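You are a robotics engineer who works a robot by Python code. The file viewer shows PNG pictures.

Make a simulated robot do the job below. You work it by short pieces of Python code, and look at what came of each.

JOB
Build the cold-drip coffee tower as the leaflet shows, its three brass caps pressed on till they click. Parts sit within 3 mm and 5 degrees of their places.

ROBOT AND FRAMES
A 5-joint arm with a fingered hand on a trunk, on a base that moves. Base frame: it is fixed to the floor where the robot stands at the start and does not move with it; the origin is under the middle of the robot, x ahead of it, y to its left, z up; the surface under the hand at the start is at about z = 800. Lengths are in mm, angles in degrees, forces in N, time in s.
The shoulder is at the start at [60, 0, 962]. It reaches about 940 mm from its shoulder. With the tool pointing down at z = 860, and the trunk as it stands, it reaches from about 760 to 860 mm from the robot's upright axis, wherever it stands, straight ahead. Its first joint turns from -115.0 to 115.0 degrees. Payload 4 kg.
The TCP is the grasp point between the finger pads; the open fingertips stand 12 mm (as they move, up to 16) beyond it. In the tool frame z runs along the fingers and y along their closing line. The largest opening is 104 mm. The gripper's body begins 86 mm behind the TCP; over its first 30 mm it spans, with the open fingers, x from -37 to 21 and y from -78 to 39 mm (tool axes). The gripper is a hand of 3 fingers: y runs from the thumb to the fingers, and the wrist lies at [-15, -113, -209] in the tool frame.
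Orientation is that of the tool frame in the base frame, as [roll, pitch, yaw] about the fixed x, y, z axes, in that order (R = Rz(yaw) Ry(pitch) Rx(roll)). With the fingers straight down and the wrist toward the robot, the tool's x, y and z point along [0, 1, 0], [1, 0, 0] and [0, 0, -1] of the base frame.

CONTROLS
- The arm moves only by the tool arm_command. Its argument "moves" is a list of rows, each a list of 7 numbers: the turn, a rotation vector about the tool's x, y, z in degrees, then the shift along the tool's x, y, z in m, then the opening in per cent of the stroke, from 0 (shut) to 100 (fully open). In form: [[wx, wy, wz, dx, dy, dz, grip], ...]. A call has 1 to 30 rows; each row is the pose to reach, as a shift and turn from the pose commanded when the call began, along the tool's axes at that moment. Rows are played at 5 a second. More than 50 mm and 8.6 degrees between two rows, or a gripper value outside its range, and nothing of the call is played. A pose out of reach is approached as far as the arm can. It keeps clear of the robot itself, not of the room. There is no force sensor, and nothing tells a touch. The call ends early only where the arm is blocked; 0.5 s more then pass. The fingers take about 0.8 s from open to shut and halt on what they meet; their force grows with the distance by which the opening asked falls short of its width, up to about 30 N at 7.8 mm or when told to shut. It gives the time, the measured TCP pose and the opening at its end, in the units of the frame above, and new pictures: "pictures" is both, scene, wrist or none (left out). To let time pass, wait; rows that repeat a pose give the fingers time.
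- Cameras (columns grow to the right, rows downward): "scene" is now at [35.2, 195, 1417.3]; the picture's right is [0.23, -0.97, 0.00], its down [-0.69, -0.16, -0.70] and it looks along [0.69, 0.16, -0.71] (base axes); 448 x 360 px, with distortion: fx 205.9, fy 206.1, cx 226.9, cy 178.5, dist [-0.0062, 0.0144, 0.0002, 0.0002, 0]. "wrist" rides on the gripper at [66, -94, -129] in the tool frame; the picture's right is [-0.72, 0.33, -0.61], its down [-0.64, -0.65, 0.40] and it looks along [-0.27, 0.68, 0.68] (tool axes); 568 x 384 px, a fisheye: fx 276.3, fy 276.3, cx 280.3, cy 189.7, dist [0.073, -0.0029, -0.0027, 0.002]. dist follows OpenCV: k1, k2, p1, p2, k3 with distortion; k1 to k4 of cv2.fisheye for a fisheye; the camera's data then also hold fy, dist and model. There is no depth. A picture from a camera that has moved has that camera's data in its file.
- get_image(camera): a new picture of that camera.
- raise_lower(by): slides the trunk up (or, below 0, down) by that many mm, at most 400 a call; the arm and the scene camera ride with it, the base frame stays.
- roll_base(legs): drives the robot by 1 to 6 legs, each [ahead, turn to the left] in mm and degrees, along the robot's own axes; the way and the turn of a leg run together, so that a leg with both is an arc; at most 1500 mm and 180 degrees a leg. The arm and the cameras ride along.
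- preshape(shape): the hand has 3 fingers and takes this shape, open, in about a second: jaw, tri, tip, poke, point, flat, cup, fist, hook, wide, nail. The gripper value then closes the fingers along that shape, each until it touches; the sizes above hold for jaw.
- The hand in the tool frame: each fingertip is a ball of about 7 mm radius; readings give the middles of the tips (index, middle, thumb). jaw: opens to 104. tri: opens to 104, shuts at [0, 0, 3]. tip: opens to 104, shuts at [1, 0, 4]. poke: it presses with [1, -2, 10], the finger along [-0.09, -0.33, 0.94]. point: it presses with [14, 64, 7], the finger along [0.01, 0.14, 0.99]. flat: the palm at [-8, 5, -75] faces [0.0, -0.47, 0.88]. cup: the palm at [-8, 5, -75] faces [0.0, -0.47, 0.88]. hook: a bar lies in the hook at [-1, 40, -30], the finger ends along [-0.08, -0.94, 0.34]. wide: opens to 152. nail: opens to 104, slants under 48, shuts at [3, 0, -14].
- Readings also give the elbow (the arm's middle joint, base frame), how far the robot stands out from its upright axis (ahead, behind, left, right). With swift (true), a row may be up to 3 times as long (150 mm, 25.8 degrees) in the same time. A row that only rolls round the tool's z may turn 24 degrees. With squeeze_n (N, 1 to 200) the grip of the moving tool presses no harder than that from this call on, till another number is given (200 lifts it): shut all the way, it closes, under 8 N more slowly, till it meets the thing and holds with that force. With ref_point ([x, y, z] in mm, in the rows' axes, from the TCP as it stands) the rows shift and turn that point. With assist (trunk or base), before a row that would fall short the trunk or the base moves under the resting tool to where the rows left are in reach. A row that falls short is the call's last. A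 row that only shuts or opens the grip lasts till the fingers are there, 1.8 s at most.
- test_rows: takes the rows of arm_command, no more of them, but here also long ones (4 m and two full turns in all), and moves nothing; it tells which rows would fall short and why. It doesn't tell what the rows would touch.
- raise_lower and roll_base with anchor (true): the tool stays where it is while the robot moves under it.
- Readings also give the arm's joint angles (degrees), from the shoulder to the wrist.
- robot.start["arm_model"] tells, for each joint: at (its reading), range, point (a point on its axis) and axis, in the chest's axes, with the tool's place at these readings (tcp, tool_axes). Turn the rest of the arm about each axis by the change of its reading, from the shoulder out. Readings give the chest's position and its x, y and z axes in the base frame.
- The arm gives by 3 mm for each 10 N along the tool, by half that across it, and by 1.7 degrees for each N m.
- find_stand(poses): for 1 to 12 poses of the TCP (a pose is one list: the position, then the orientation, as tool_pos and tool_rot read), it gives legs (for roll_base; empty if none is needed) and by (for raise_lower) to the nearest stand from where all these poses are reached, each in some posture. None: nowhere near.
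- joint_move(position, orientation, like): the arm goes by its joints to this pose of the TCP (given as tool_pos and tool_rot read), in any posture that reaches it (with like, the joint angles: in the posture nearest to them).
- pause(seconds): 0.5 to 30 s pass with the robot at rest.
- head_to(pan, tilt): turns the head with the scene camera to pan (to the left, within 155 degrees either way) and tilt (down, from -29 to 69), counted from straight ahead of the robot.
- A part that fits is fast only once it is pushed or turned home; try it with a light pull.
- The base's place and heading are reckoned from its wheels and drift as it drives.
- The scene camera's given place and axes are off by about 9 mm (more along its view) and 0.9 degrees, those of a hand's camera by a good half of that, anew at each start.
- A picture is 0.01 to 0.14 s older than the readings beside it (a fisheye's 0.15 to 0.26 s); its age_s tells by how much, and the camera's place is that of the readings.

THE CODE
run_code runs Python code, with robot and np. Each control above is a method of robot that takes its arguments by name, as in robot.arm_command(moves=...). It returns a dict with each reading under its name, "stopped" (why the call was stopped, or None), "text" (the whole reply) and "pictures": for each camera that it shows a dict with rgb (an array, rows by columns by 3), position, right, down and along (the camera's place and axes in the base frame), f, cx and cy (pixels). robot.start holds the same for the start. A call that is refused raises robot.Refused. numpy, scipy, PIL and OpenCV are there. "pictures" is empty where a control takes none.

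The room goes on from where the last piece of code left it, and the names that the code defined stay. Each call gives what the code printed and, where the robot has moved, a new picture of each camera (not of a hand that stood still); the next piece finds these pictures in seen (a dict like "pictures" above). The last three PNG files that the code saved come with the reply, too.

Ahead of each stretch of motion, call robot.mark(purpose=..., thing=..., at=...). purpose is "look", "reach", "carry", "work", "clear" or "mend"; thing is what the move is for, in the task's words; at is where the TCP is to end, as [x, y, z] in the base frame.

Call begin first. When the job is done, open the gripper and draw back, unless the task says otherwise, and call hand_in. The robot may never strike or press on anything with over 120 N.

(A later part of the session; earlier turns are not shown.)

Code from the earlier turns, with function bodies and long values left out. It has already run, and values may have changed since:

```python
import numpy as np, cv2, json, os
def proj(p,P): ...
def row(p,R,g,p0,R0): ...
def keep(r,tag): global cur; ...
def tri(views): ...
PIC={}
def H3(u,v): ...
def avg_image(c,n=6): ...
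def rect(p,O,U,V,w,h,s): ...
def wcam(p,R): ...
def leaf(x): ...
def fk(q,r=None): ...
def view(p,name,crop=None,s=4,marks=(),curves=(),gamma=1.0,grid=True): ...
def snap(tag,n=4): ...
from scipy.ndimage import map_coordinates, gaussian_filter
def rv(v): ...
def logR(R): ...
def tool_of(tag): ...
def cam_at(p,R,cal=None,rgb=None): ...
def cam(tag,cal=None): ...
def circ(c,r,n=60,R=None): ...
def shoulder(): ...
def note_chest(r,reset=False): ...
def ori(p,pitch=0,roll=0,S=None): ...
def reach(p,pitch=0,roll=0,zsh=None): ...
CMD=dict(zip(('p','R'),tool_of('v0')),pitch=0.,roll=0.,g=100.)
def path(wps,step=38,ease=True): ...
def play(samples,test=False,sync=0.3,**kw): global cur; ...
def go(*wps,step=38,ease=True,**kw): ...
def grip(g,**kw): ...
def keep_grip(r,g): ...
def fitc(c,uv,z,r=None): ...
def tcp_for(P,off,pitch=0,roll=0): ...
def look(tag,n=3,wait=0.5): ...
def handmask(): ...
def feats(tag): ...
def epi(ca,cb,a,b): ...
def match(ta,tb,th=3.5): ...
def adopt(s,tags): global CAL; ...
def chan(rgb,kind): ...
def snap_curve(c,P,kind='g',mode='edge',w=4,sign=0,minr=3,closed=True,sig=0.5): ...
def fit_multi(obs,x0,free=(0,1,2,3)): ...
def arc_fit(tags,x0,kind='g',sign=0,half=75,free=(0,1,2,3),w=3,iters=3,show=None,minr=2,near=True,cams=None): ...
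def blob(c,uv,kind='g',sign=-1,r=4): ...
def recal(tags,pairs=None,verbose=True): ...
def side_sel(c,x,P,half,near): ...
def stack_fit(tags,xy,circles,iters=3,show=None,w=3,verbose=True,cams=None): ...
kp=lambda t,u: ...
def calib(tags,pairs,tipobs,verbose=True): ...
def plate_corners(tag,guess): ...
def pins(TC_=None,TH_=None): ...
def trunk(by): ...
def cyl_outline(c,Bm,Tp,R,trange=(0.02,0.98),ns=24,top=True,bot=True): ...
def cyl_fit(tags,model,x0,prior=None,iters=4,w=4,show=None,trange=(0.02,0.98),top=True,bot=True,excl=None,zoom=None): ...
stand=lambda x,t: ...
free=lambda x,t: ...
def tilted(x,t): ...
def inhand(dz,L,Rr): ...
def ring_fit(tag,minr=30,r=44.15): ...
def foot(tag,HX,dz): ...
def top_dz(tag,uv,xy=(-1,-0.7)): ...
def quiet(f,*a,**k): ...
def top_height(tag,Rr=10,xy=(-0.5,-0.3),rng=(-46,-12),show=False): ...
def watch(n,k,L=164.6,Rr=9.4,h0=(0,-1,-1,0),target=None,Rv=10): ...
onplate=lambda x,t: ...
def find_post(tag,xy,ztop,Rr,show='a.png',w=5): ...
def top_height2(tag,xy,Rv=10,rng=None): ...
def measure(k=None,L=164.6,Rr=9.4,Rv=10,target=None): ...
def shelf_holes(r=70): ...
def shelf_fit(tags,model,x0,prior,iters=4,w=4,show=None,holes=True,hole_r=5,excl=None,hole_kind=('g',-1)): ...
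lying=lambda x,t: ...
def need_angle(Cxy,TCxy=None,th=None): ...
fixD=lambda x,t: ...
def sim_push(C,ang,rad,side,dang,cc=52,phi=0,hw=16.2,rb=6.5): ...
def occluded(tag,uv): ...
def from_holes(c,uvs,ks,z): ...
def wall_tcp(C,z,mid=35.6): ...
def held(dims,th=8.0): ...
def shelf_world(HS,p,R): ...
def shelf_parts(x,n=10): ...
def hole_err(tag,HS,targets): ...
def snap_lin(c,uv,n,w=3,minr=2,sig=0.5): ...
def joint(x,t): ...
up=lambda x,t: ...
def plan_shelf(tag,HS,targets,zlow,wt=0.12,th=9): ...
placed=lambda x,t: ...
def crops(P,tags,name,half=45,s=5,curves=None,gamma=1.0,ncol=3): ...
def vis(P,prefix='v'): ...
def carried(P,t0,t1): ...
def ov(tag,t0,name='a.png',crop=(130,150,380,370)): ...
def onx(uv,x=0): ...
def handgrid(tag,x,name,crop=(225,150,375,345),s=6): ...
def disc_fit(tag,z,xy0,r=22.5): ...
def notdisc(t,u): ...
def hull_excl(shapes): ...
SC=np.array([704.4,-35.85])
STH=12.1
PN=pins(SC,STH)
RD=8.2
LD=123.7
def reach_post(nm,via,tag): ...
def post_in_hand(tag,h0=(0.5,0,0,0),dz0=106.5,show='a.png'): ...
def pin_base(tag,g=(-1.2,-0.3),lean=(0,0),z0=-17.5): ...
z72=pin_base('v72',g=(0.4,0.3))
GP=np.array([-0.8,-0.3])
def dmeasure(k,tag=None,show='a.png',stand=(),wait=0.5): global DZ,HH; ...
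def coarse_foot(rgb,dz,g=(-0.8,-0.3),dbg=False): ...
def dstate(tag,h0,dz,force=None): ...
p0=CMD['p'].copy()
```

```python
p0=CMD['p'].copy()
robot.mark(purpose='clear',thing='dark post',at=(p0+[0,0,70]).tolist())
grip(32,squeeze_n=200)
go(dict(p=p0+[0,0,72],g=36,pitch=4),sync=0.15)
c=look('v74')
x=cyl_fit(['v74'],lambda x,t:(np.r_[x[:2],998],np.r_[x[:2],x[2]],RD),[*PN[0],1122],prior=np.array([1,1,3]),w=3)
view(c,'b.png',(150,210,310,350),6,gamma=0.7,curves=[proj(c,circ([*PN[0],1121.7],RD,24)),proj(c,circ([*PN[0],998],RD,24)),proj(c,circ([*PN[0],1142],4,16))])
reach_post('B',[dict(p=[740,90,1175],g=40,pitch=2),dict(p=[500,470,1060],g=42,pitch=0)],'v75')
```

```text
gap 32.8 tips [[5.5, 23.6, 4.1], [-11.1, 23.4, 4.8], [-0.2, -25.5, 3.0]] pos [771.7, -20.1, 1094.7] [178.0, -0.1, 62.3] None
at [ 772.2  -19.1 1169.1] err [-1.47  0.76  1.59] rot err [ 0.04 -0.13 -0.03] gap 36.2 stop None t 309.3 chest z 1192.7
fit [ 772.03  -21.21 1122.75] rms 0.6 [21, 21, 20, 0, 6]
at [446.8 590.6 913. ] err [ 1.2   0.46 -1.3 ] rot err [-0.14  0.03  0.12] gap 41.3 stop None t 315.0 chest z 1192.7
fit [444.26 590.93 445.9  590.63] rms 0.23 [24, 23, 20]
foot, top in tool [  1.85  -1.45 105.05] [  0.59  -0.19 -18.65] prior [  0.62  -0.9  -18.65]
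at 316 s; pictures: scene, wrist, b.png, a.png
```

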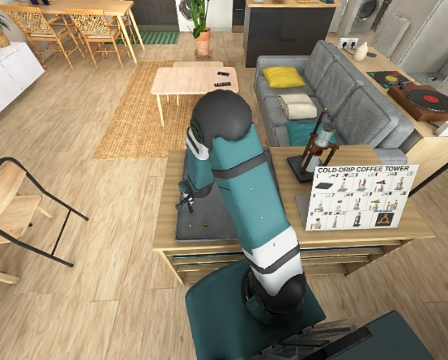

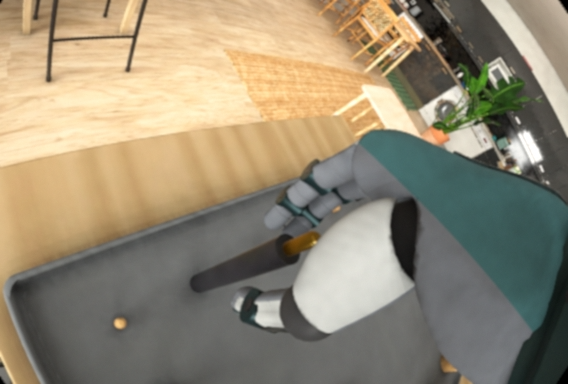

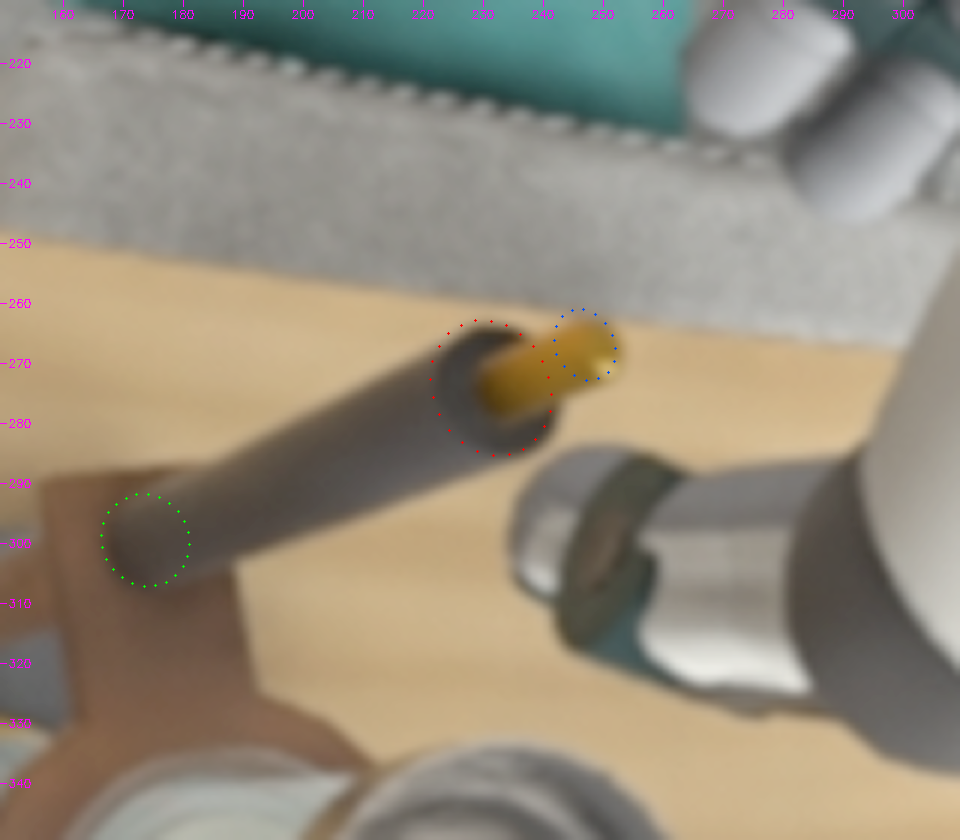

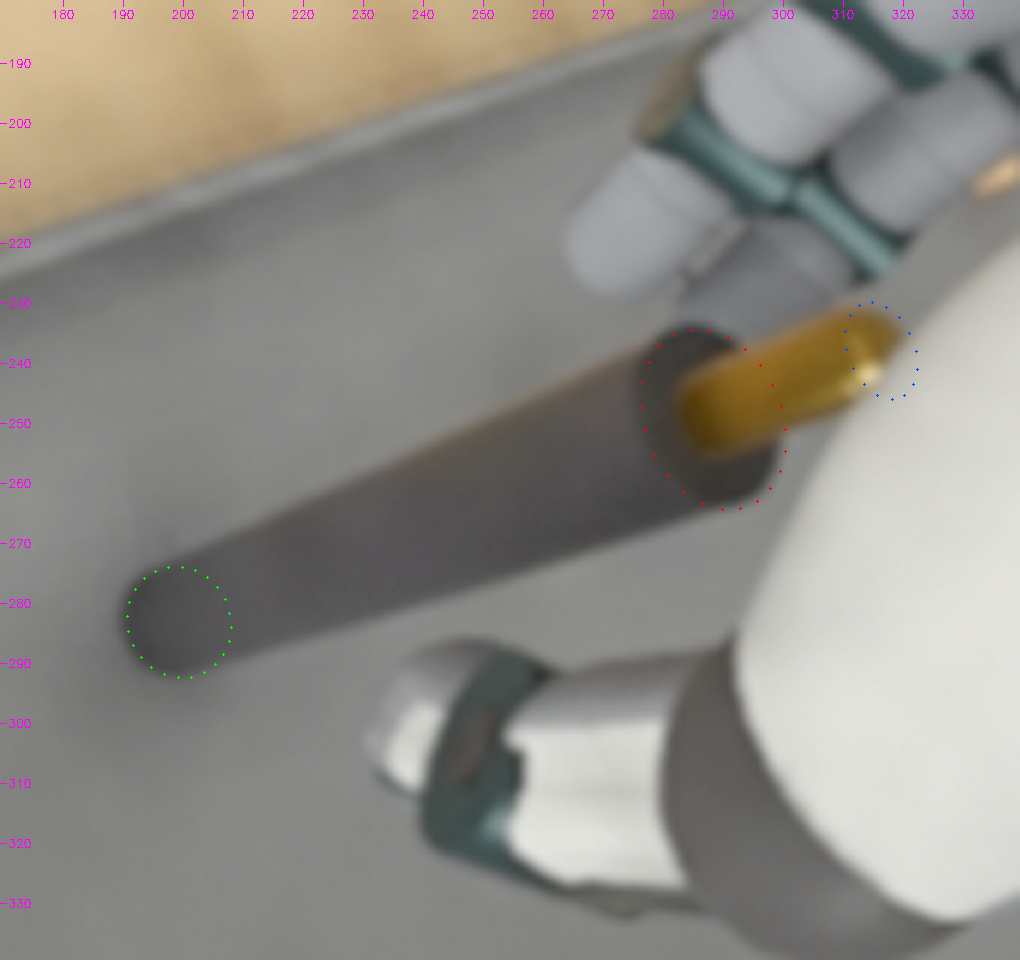

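```python
def coarse_foot(rgb,dz,g=(-0.8,-0.3),dbg=False):
    ct=cam_at(np.zeros(3),np.eye(3)); F=rgb.astype(float); f=gaussian_filter(F[...,0]-F[...,2]+0.5*F.mean(2),0.5)
    f2=np.minimum(gaussian_filter((F[...,0]-F[...,2])/(F[...,0]+F[...,2]+5),0.4),0.26)
    t=np.r_[g,3.5]; e1=ct['position'][:2]-np.array(g); e1/=np.linalg.norm(e1); e2=np.array([-e1[1],e1[0]])
    def outl(b,rr,tr,f=f): return [map_coordinates(f,proj(ct,P)[:,::-1].T,order=1) for P in cyl_outline(ct,b,t,rr,trange=tr,ns=10,top=False)]
    def side(s,a=0,tr=(0.12,0.45)):
        b=np.r_[np.array(g)+s*e2+a*e1,dz]; i,o=outl(b,RD-1,tr),outl(b,RD+1,tr); return sum(np.mean(np.clip(o[k]-i[k],-30,30)) for k in (0,1))+0.2*sum(np.mean(o[k]-i[k]) for k in (0,1))
    s=max(np.arange(-12,12,0.25),key=side)
    A=np.arange(-12,14,0.2); prof=np.array([outl(np.r_[np.array(g)+s*e2+a*e1,dz],RD,(0,0.3),f2)[2][5:15].mean() for a in A])
    lo=np.min(prof[:60]); hi=np.median(prof[-15:]); k=np.where(prof<lo+0.5*(hi-lo))[0].max() if hi>lo+0.05 else len(A)//2
    if dbg: print(prof[::5].round(2))
    return np.array(g)+s*e2+A[k]*e1
def dstate(tag,h0,dz,force=None):
    def m(x,t):
        p,R=tool_of(t); b=np.r_[x[:2],x[4]]; g=np.r_[x[2:4],3.5]; a=(g-b)/np.linalg.norm(g-b); return p+R@b,p+R@(b+a*LD),RD
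    h0=coarse_foot(PIC[tag]['wrist']['rgb'],dz); lean=(h0[:2]-GP)/(dz-3.5)
    dz=106.5+pin_base(tag,GP,lean,dz-LD)-z72 if force is None else force
    h0=coarse_foot(PIC[tag]['wrist']['rgb'],dz)
    h=quiet(cyl_fit,[tag],m,np.r_[h0[:2],GP,dz],prior=np.array([0.5,0.5,0.5,0.5,0.01]),top=False,bot=False,trange=(0.05,0.78),w=1.8,iters=2)
    return h,m
for t,dz in [('w126',106),('w129',100),('w130',100),('w131',100),('w132',97)]:
    DZ=dz; dmeasure(0,t,show=None)
r=grip(9,squeeze_n=7)
robot.mark(purpose='carry',thing='dark post',at=[*PN[2],1103])
p0=CMD['p'].copy()
pt=tcp_for([*PN[2],1019],[1.5,-2.5,105.5]); print(pt,reach(pt))
go(p0+[0,0,30],step=14,sync=0)
go(p0+[2,-4,75],p0+[40,-80,160],[625,130,1145],[632,-60,1140],pt+[-12,0,8],pt,sync=0.15)
DZ=105.5; need,b,tp,pin=dmeasure(2,stand=[0])
```

```text
w126 in hand [ -1.34  -0.91  -0.64  -0.08 106.5 ] foot [ 769.55  -22.63 1011.97] top [ 770.4  -22.2 1135.7] shelf [704.39 -35.39 997.6   12.11] need [3.28 2.29] gap 41.3
w129 in hand [-2.4  -5.16 -0.84 -0.23 98.9 ] foot [ 770.75  -22.11 1015.97] top [ 773.3  -21.3 1139.6] shelf [704.12 -35.5  997.6   12.04] need [1.82 1.56] gap 41.3
w130 in hand [-2.31 -5.35 -0.85 -0.21 99.3 ] foot [ 772.16  -22.89 1013.82] top [ 774.8  -22.4 1137.5] shelf [703.41 -35.1  997.6   12.08] need [-0.3   2.79] gap 41.3
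w131 in hand [-2.56 -4.66 -0.81 -0.26 98.9 ] foot [ 774.04  -23.84 1009.76] top [ 776.   -22.6 1133.4] shelf [704.64 -36.07 997.6   12.05] need [-0.95  2.73] gap 41.3
w132 in hand [-2.23 -2.2  -0.78 -0.26 96.1 ] foot [ 773.13  -22.65 1000.55] top [ 772.2  -20.3 1124.2] shelf [704.34 -35.77 997.6   12.05] need [-0.33  1.85] gap 41.3
gap 16.2 tips [[6.1, 13.9, 3.8], [-11.4, 12.0, 3.0], [0.1, -13.6, 1.7]] pos [446.8, 590.6, 913.3] [-180.0, 0.1, 121.8] None
[ 684.01 -105.15 1124.5 ] 664.3029357271334
at [446.  590.8 944.3] err [0.22 0.6  0.19] rot err [-0.09 -0.05  0.03] gap 9.5 stop None t 318.3 chest z 1192.7
at [ 683.  -105.2 1122.7] err [-1.01 -0.05 -1.8 ] rot err [ 0.2   0.1  -0.21] gap 10.4 stop None t 323.8 chest z 1192.7
w135 in hand [  0.03  -0.38  -0.09   0.19 105.  ] foot [ 682.83 -105.19 1017.85] top [ 683.2 -106.  1141.6] shelf [704.14 -35.78 997.6   11.97] need [-0.36  2.85] gap 8.9
at 324 s; pictures: scene, wrist, a.png
```

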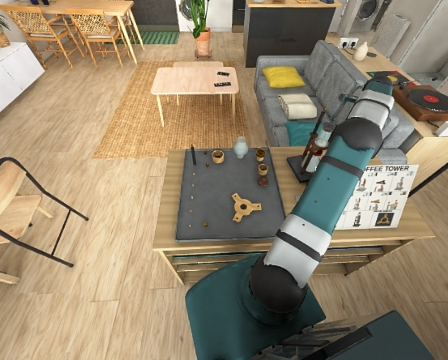

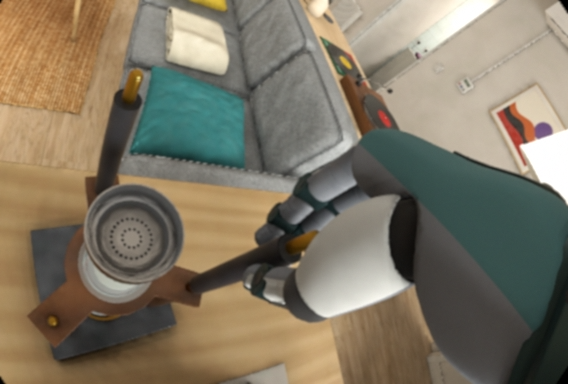

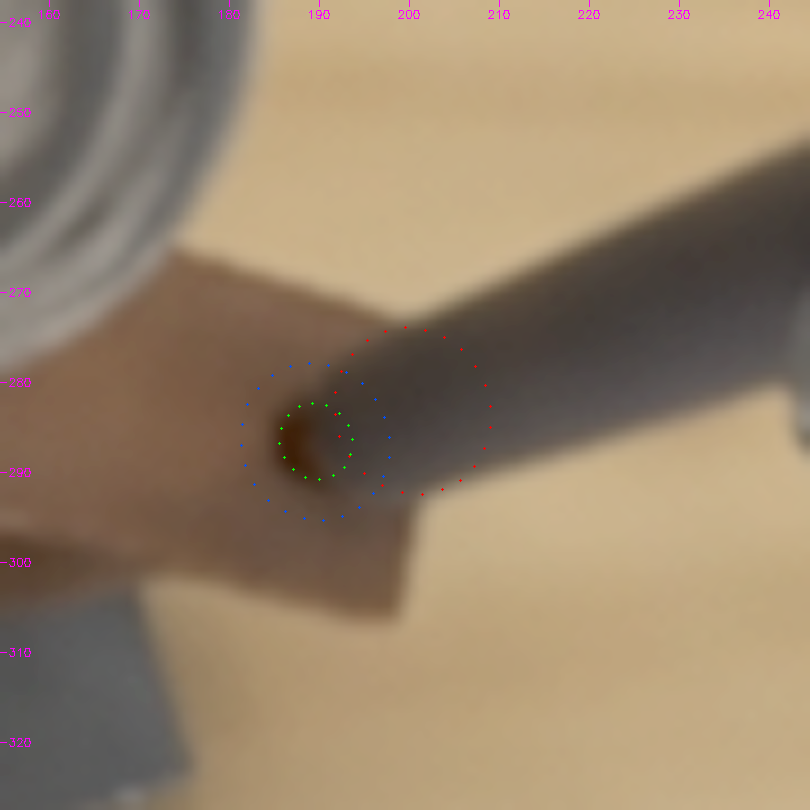

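```python
_cf=coarse_foot
def coarse_foot(rgb,dz,g=(-0.8,-0.3),dbg=False):
    ct=cam_at(np.zeros(3),np.eye(3)); e1=ct['position'][:2]-np.array(g); e1/=np.linalg.norm(e1); return _cf(rgb,dz,g,dbg)+2.3*e1
need,b,tp,pin=dmeasure(2,'w135',stand=[0],show=None)
p0=CMD['p'].copy()
go(p0+[need[0],need[1],-4.5],step=2.3,ease=False,sync=0)
need,b,tp,pin=dmeasure(2,stand=[0])
```

```text
w135 in hand [  1.22  -1.83  -0.21   0.22 105.5 ] foot [ 682.38 -103.36 1017.36] top [ 683.3 -106.5 1141. ] shelf [704.13 -35.8  997.6   11.96] need [0.07 1.01] gap 8.9
at [ 684.  -105.8 1120. ] err [ 0.08 -1.65  0.27] rot err [ 0.14  0.02 -0.27] gap 8.4 stop None t 325.4 chest z 1192.7
w136 in hand [  0.84  -1.64  -0.12   0.17 105.4 ] foot [ 682.4  -104.12 1015.31] top [ 683.5 -106.6 1139. ] shelf [704.05 -35.57 997.6   11.96] need [-0.02  1.99] gap 11.1
at 326 s; pictures: scene, wrist, a.png
```

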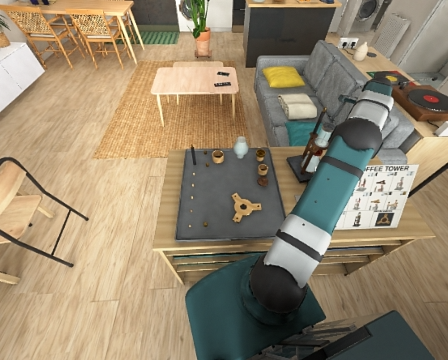

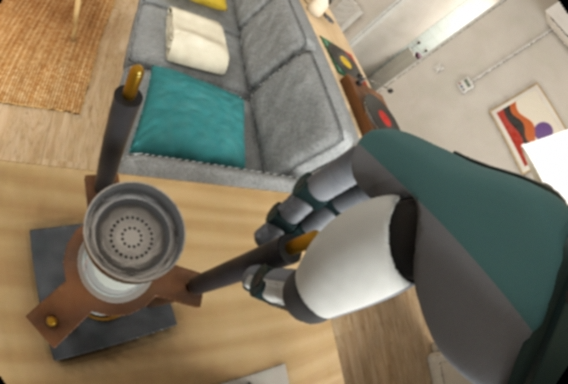

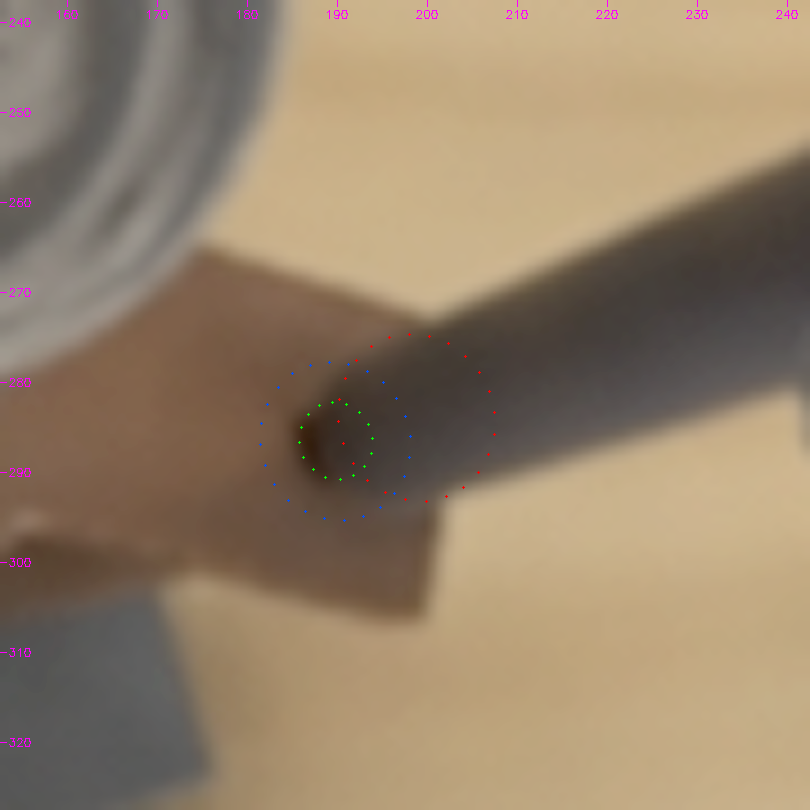

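```python
p0=CMD['p'].copy()
go(p0+[0,0.2,-8.5],step=1.7,ease=False,sync=0)
need,b,tp,pin=dmeasure(2,stand=[0])
```

```text
at [ 684.8 -105.1 1110.4] err [ 0.88 -1.15 -0.83] rot err [ 0.14  0.02 -0.28] gap 8.0 stop None t 327.6 chest z 1192.7
w137 in hand [  1.19  -2.05  -0.29   0.11 105.5 ] foot [ 682.89 -103.12 1005.85] top [ 683.9 -106.3 1129.5] shelf [704.24 -36.3  997.6   11.95] need [-0.34  0.26] gap 10.5
at 328 s; pictures: scene, wrist, a.png
```

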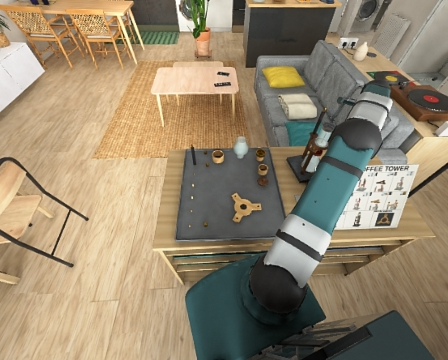

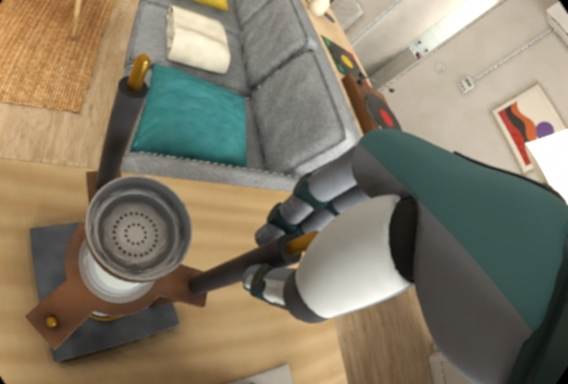

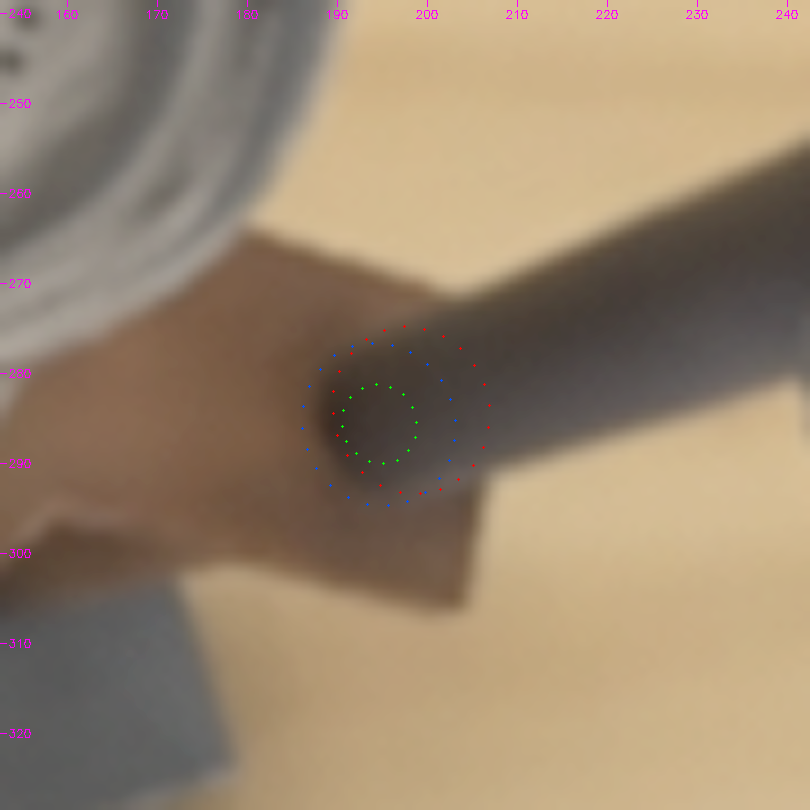

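```python
p0=CMD['p'].copy()
go(p0+[-0.8,2.0,-3],p0+[-1.0,2.5,-9],step=3,ease=False,sync=0)
need,b,tp,pin=dmeasure(2,stand=[0])
```

```text
at [ 682.5 -103.1 1102.4] err [-0.42 -1.65  0.17] rot err [ 0.22 -0.04 -0.19] gap 9.4 stop None t 329.4 chest z 1192.7
w138 in hand [  0.33  -1.36  -0.69  -0.08 101.6 ] foot [ 681.29 -101.56 1001.1 ] top [ 681.8 -103.9 1124.8] shelf [703.64 -36.1  997.6   11.95] need [ 0.66 -1.1 ] gap 9.3
at 330 s; pictures: scene, wrist, a.png
```

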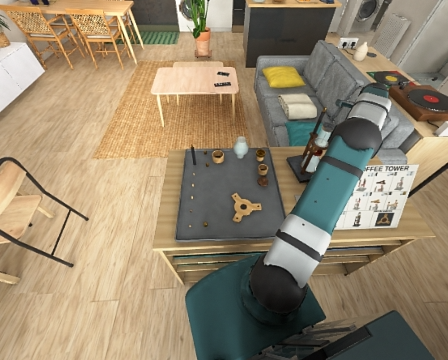

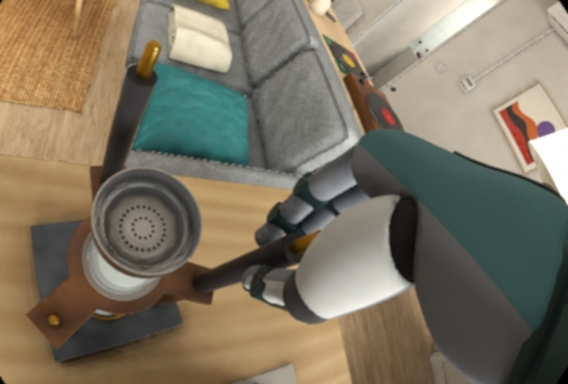

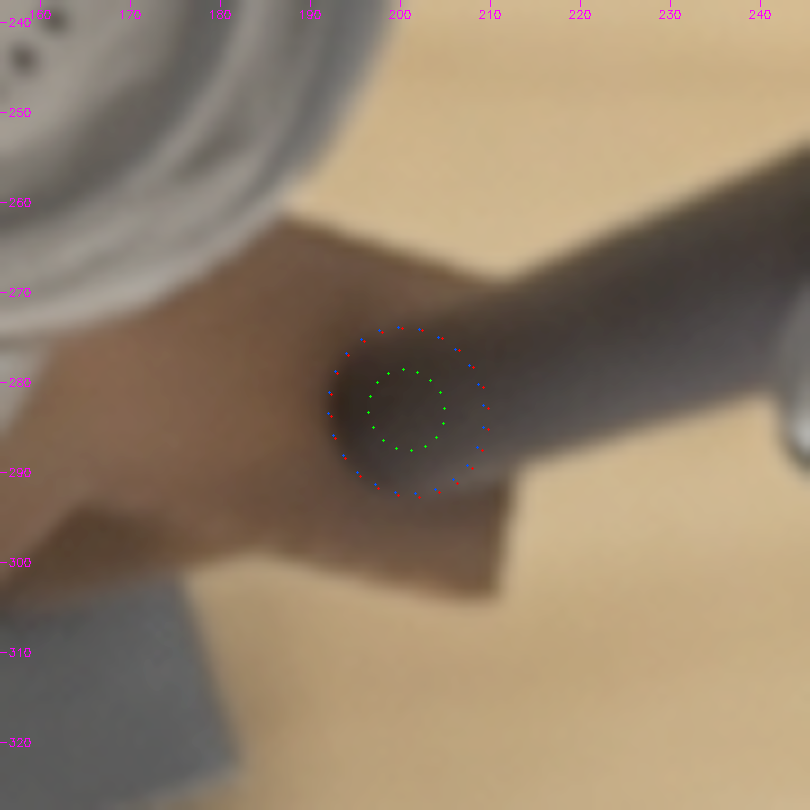

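```python
p0=CMD['p'].copy()
robot.mark(purpose='clear',thing='dark post',at=(p0+[0,0,70]).tolist())
grip(32,squeeze_n=200)
go(dict(p=p0+[0,0,72],g=36),sync=0.15)
c=look('v76')
for k in (0,2): x=cyl_fit(['v76'],lambda x,t:(np.r_[x[:2],998],np.r_[x[:2],x[2]],RD),[*PN[k],1122],prior=np.array([1,1,3]),w=3)
view(c,'b.png',(70,120,310,360),4,gamma=0.7,curves=[proj(c,np.vstack([circ([*PN[k],z],r,24) for k in (0,2)])) for z,r in [(1121.7,RD),(998,RD),(1142,4)]])
reach_post('C',[dict(p=[690,0,1185],g=38),dict(p=[725,250,1130],g=40),dict(p=[742,500,1050],g=42)],'v77')
```

```text
gap 28.8 tips [[5.8, 23.2, 4.0], [-10.7, 23.6, 4.1], [0.6, -24.3, 4.7]] pos [682.5, -103.2, 1102.1] [-179.9, -0.2, 53.6] None
at [ 684.3 -102.8 1174.4] err [ 1.38 -1.35  0.17] rot err [ 0.22 -0.04 -0.19] gap 33.4 stop None t 336.3 chest z 1192.7
fit [ 772.31  -21.91 1123.07] rms 0.74 [22, 24, 15, 6, 6]
fit [ 682.51 -103.69 1123.37] rms 0.55 [21, 23, 18, 0, 6]
at [744.6 595.6 913.6] err [-1.14  0.82 -0.7 ] rot err [-0.03  0.09  0.01] gap 39.3 stop None t 342.0 chest z 1192.7
fit [744.14 595.16 746.   594.55] rms 0.37 [23, 23, 20]
foot, top in tool [  0.92  -0.19 105.  ] [ -0.33   1.18 -18.7 ] prior [  0.28   0.81 -18.7 ]
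at 343 s; pictures: scene, wrist, b.png, a.png
```

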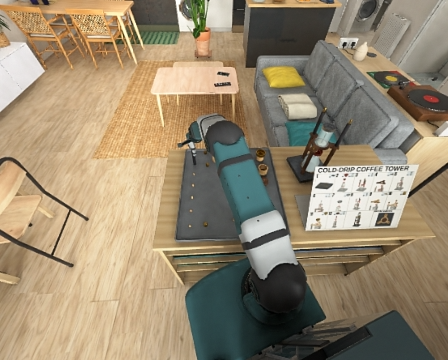

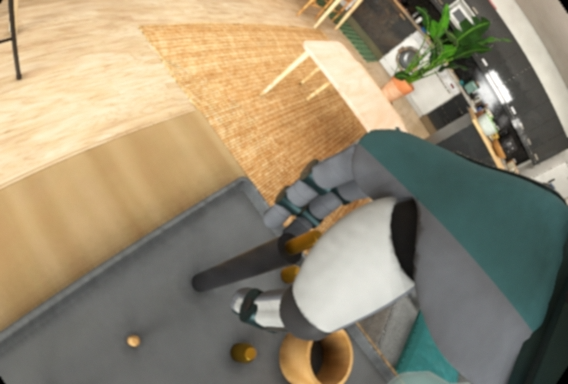

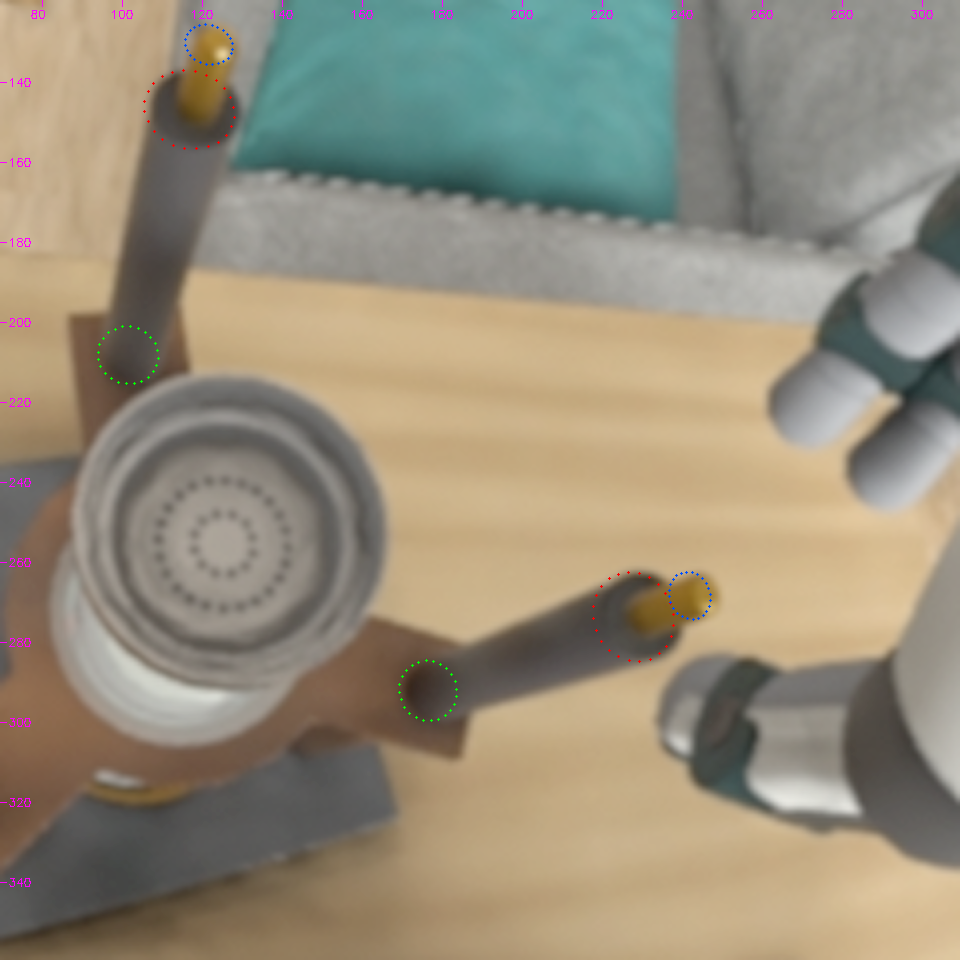

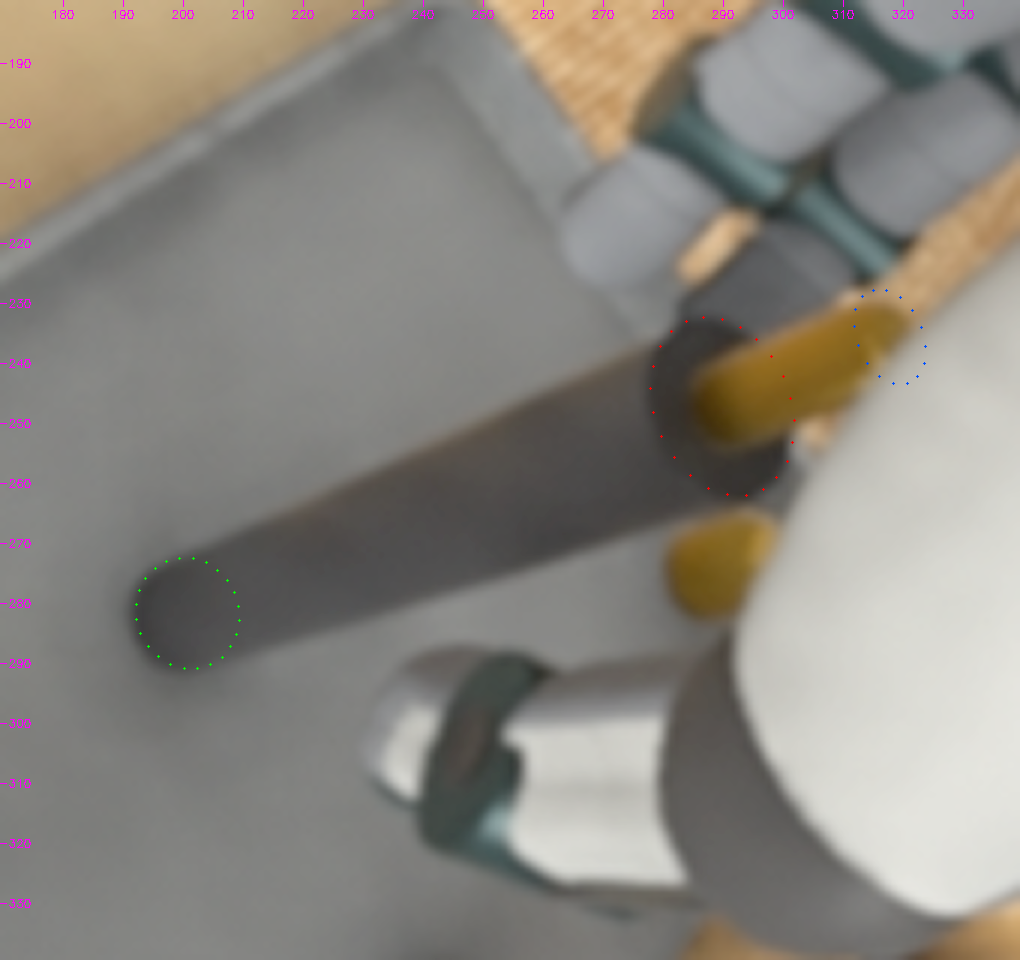

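```python
r=grip(9,squeeze_n=7)
robot.mark(purpose='carry',thing='dark post',at=[*PN[1],1103])
p0=CMD['p'].copy()
pt=tcp_for([*PN[1],1017.5],[1.3,-2.3,105.3]); print(pt,reach(pt))
go(p0+[0,0,30],step=14,sync=0)
go(p0+[-1,-3,80],[720,500,1085],[665,180,1145],pt+[-4,25,14],pt,sync=0.15)
DZ=105.5; need,b,tp,pin=dmeasure(1,stand=[0,2])
```

```text
gap 14.2 tips [[5.5, 13.0, 4.6], [-11.6, 12.3, 3.6], [0.3, -13.3, 2.7]] pos [744.7, 595.7, 913.7] [-179.9, 0.0, 109.6] None
[ 658.83   13.82 1122.8 ] 581.8984299880052
at [745.7 594.6 943.3] err [ 0.13 -0.3  -0.89] rot err [-0.03  0.09  0.  ] gap 9.8 stop None t 345.3 chest z 1192.7
at [ 657.4   15.1 1122.8] err [-1.43  1.28  0.  ] rot err [-0.05 -0.09  0.03] gap 10.1 stop None t 349.6 chest z 1192.7
w141 in hand [  3.21  -2.81  -0.25  -0.04 105.  ] foot [ 656.76   17.79 1018.64] top [ 657.1   12.8 1142.2] shelf [704.95 -36.42 997.6   12.09] need [ 1.28 -2.26] gap 10.1
at 350 s; pictures: scene, wrist, a.png
```

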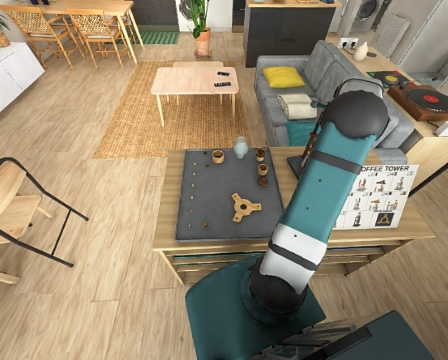

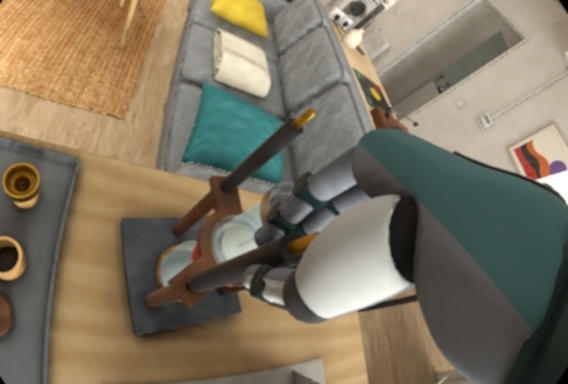

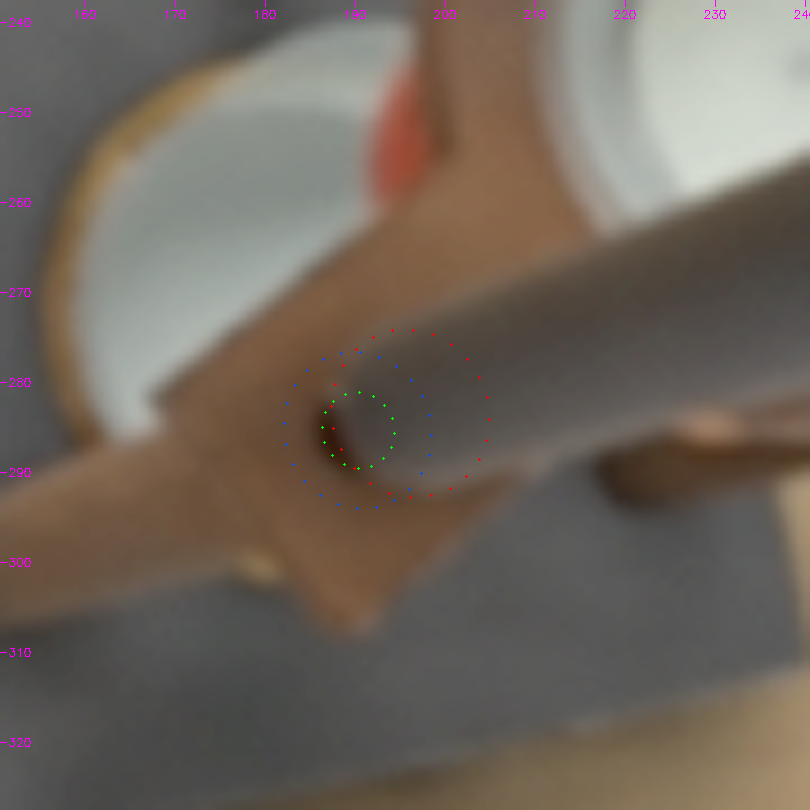

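```python
p0=CMD['p'].copy()
go(p0+[1.0,-1.5,-4.0],step=2.3,ease=False,sync=0)
need,b,tp,pin=dmeasure(1,stand=[0,2])
```

```text
at [ 660.2   12.9 1119.1] err [0.58 0.39 0.3 ] rot err [-0.19 -0.12  0.1 ] gap 10.1 stop None t 350.9 chest z 1192.7
w142 in hand [  2.86  -2.46  -0.26   0.03 104.9 ] foot [ 658.99   16.15 1014.73] top [ 659.4   11.7 1138.4] shelf [704.37 -35.33 997.6   12.09] need [-1.54  0.46] gap 10.1
at 351 s; pictures: scene, wrist, a.png
```

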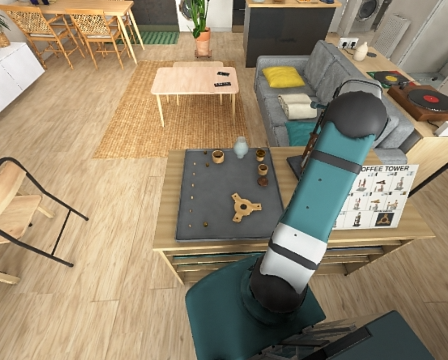

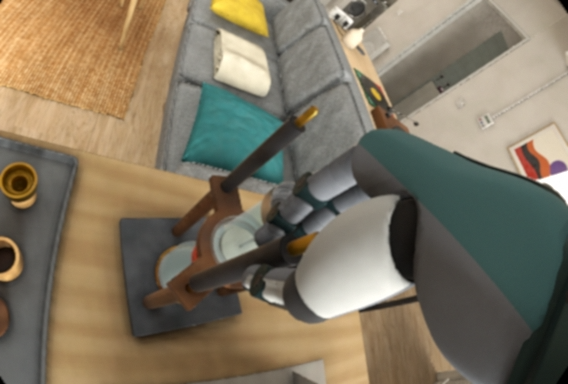

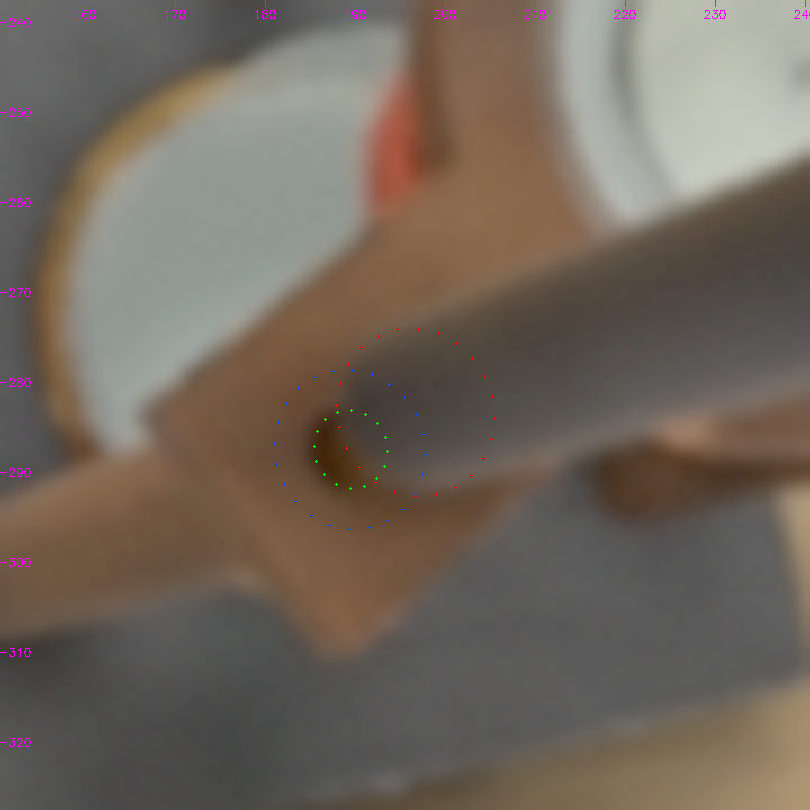

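```python
p0=CMD['p'].copy()
go(p0+[-1.2,0.7,-1.5],p0+[-1.2,0.7,-8.5],step=1.7,ease=False,sync=0)
need,b,tp,pin=dmeasure(1,stand=[0,2])
```

```text
at [ 658.6   12.6 1110.2] err [ 0.18 -0.61 -0.1 ] rot err [-0.19 -0.12  0.1 ] gap 10.1 stop None t 353.1 chest z 1192.7
w143 in hand [  3.53  -3.82  -0.3   -0.08 105.2 ] foot [ 657.19   17.34 1005.23] top [ 658.5   11.5 1128.8] shelf [704.82 -35.16 997.6   12.06] need [ 0.75 -0.53] gap 10.1
at 354 s; pictures: scene, wrist, a.png
```

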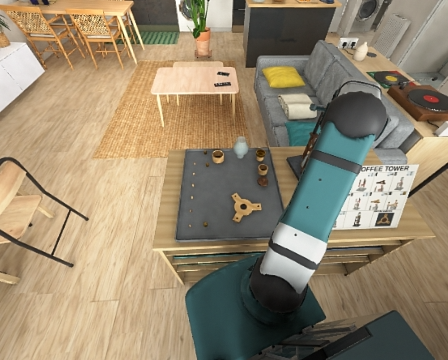

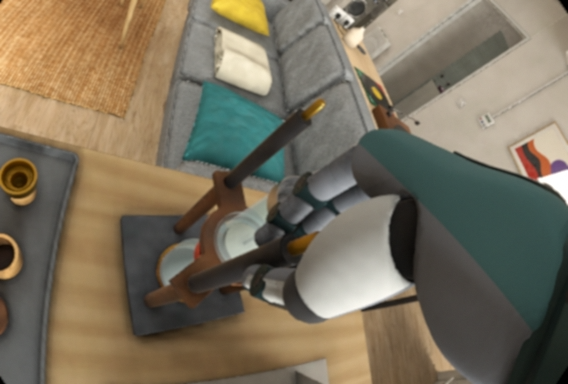

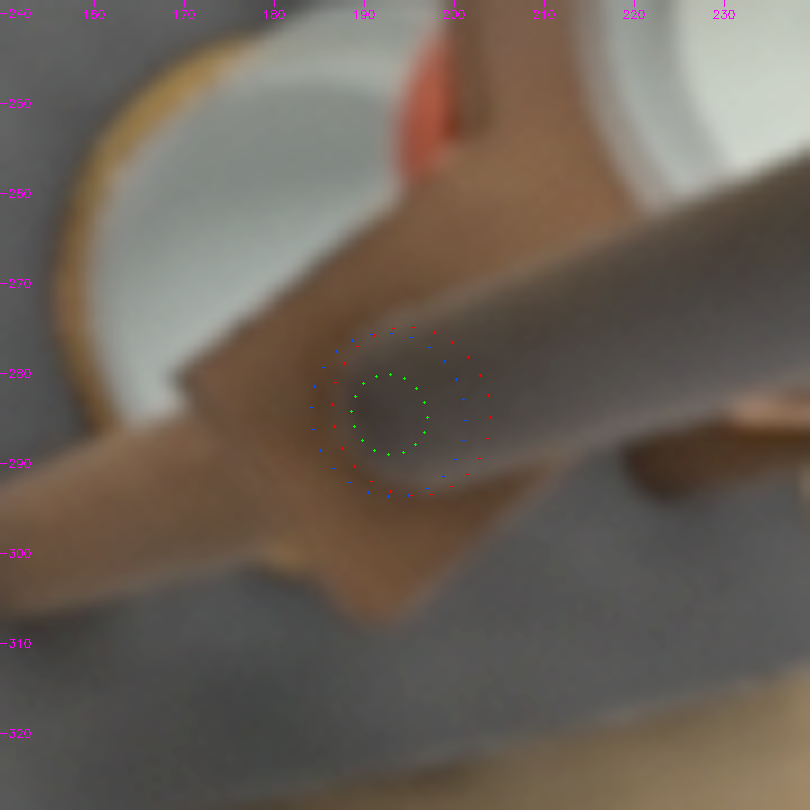

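```python
p0=CMD['p'].copy()
go(p0+[-0.6,3.2,-2.5],p0+[-0.7,4.0,-8],step=3,ease=False,sync=0)
need,b,tp,pin=dmeasure(1,stand=[0,2])
```

```text
at [ 657.    16.7 1103.6] err [-0.72 -0.51  1.3 ] rot err [-0.28 -0.3  -0.17] gap 10.8 stop None t 354.6 chest z 1192.8
w144 in hand [  0.4   -1.15  -0.4   -0.19 102.9 ] foot [ 657.09   17.43 1000.2 ] top [ 656.9   16.1 1123.9] shelf [705.23 -35.22 997.6   12.21] need [ 1.11 -0.81] gap 10.7
at 355 s; pictures: scene, wrist, a.png
```

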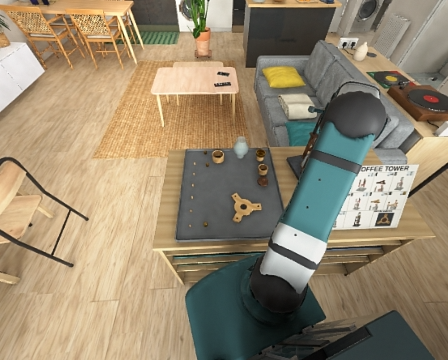

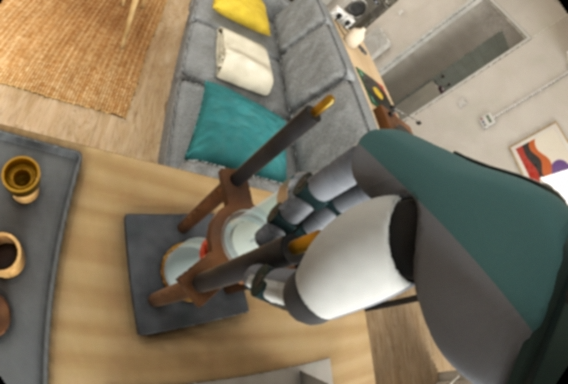

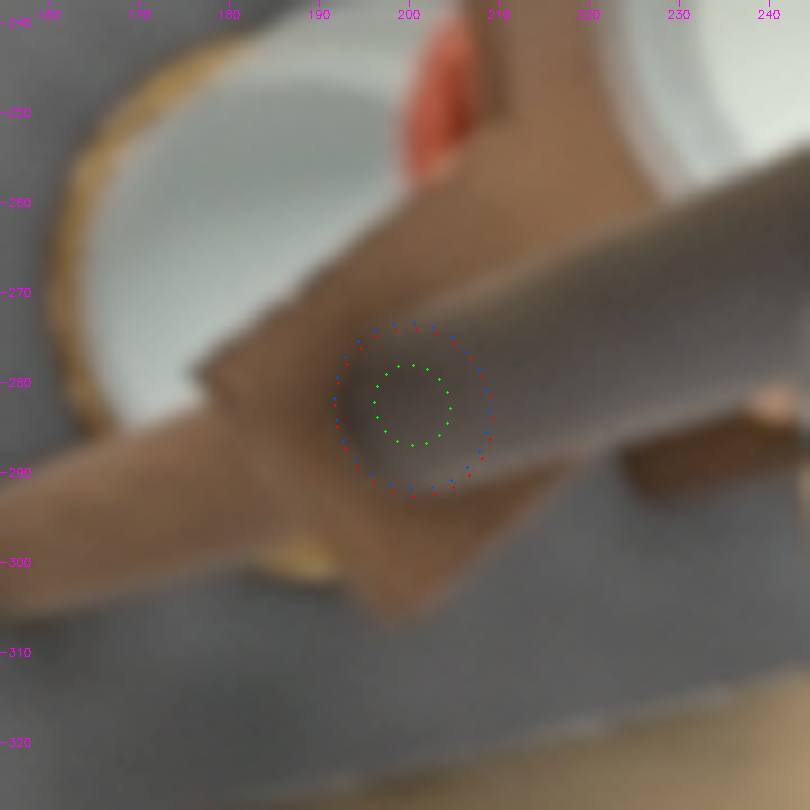

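```python
p0=CMD['p'].copy()
robot.mark(purpose='clear',thing='dark post',at=(p0+[0,0,70]).tolist())
grip(26,squeeze_n=200)
go(dict(p=p0+[0,0,72],g=30),sync=0.15)
c=look('v78')
def post_pose(tags,k,show=None):
    return cyl_fit(tags,lambda x,t:(np.r_[x[:2],998],np.r_[x[2:4],x[4]],RD),[*PN[k],*PN[k],1123],prior=np.array([0.7,0.7,3,3,0.7]),w=3,show=show)
post_pose(['v78'],1); post_pose(['v78','v76','v74','w141','w135'],0)
view(c,'b.png',(130,120,370,360),4,gamma=0.7,curves=[proj(c,np.vstack([circ([*PN[k],z],r,24) for k in (0,1,2)])) for z,r in [(1123,RD),(998,RD),(1143,4)]])
for o in vis(np.array([467,340,817.])): print(o)
```

```text
gap 25.7 tips [[5.5, 21.9, 3.8], [-9.3, 20.8, 2.9], [-0.3, -21.0, 3.4]] pos [658.0, 15.9, 1102.0] [179.7, -0.1, 60.6] None
at [ 658.1   16.4 1173.3] err [ 0.38 -0.81 -1.  ] rot err [-0.06 -0.31 -0.07] gap 30.3 stop None t 357.2 chest z 1192.7
fit [ 656.55   17.14  656.72   17.03 1123.34] rms 0.76 [18, 24, 20, 0, 6]
fit [ 772.42  -21.18  772.01  -21.15 1122.92] rms 0.79 [24, 23, 20, 6, 6, 19, 20, 12, 6, 6, 21, 21, 20, 0, 6, 23, 24, 20, 6, 6, 22, 24, 9, 6, 6]
at 358 s; pictures: scene, wrist, b.png
```

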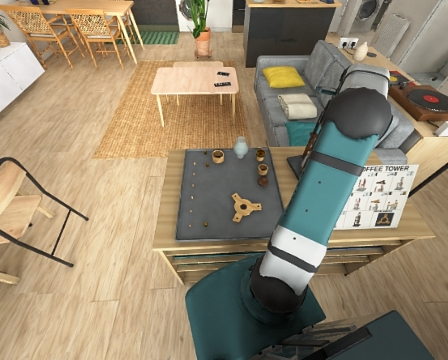

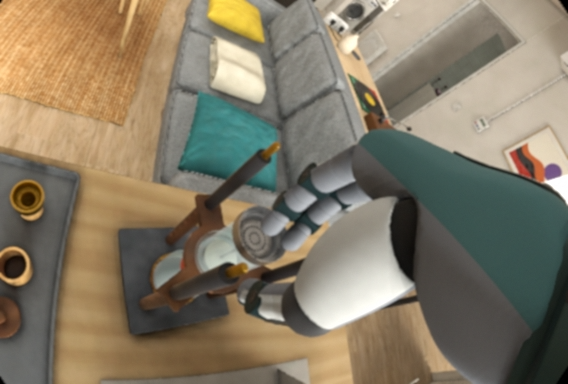

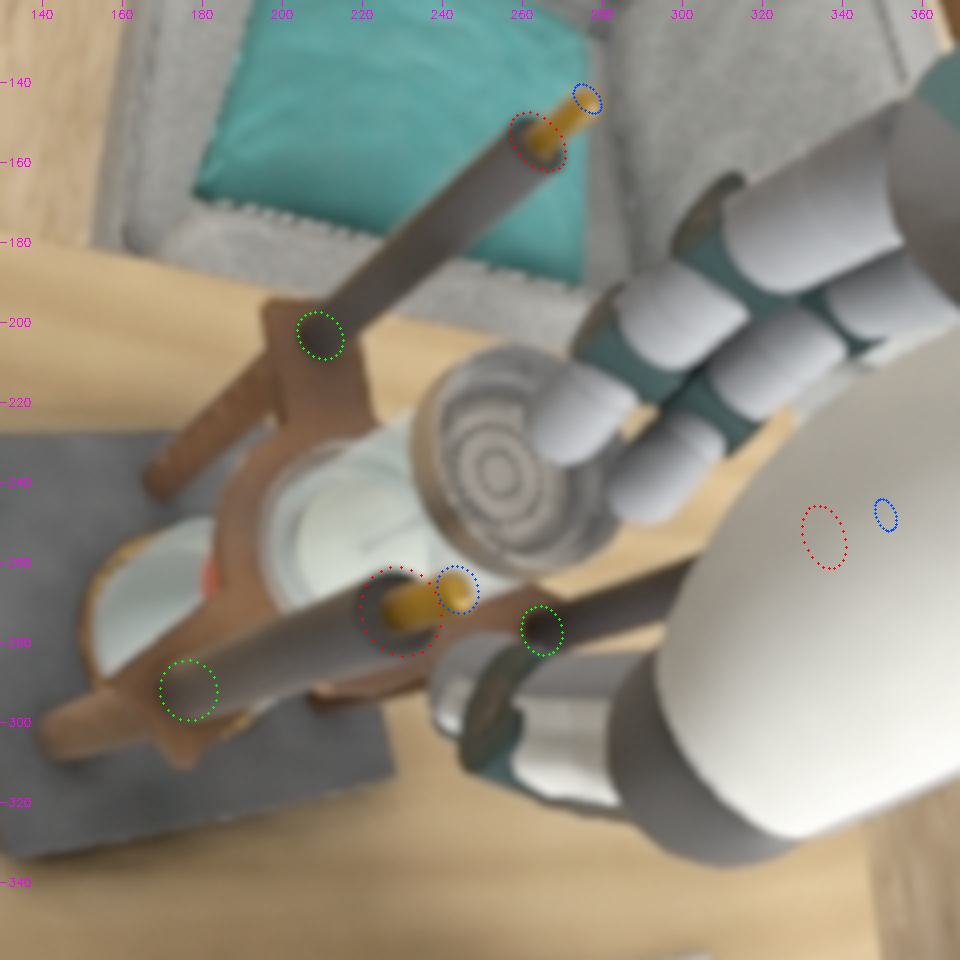

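```python
ims=[robot.get_image(camera='scene')['pictures']['scene'] for _ in range(8)]
scn=dict(ims[0]); scn['rgb']=np.mean([i['rgb'].astype(float) for i in ims],0).astype(np.uint8)
view(scn,'a.png',(195,140,285,230),10)
for P in [(527,375),(407,375),(467,270)]:
    print(P,[(o[0],o[1],o[2]) for o in vis(np.array([*P,817.]))],[(o[0],o[1],o[2]) for o in vis(np.array([*P,817.]),'w')])
print(need_angle([467,340],SC,STH))
```

```text
(527, 375) [('v66', 287, [342, 377])] []
(407, 375) [] []
(467, 270) [] []
(np.float64(41.93594411978971), np.float64(-1.1218721472955535))
at 358 s; pictures: a.png
```

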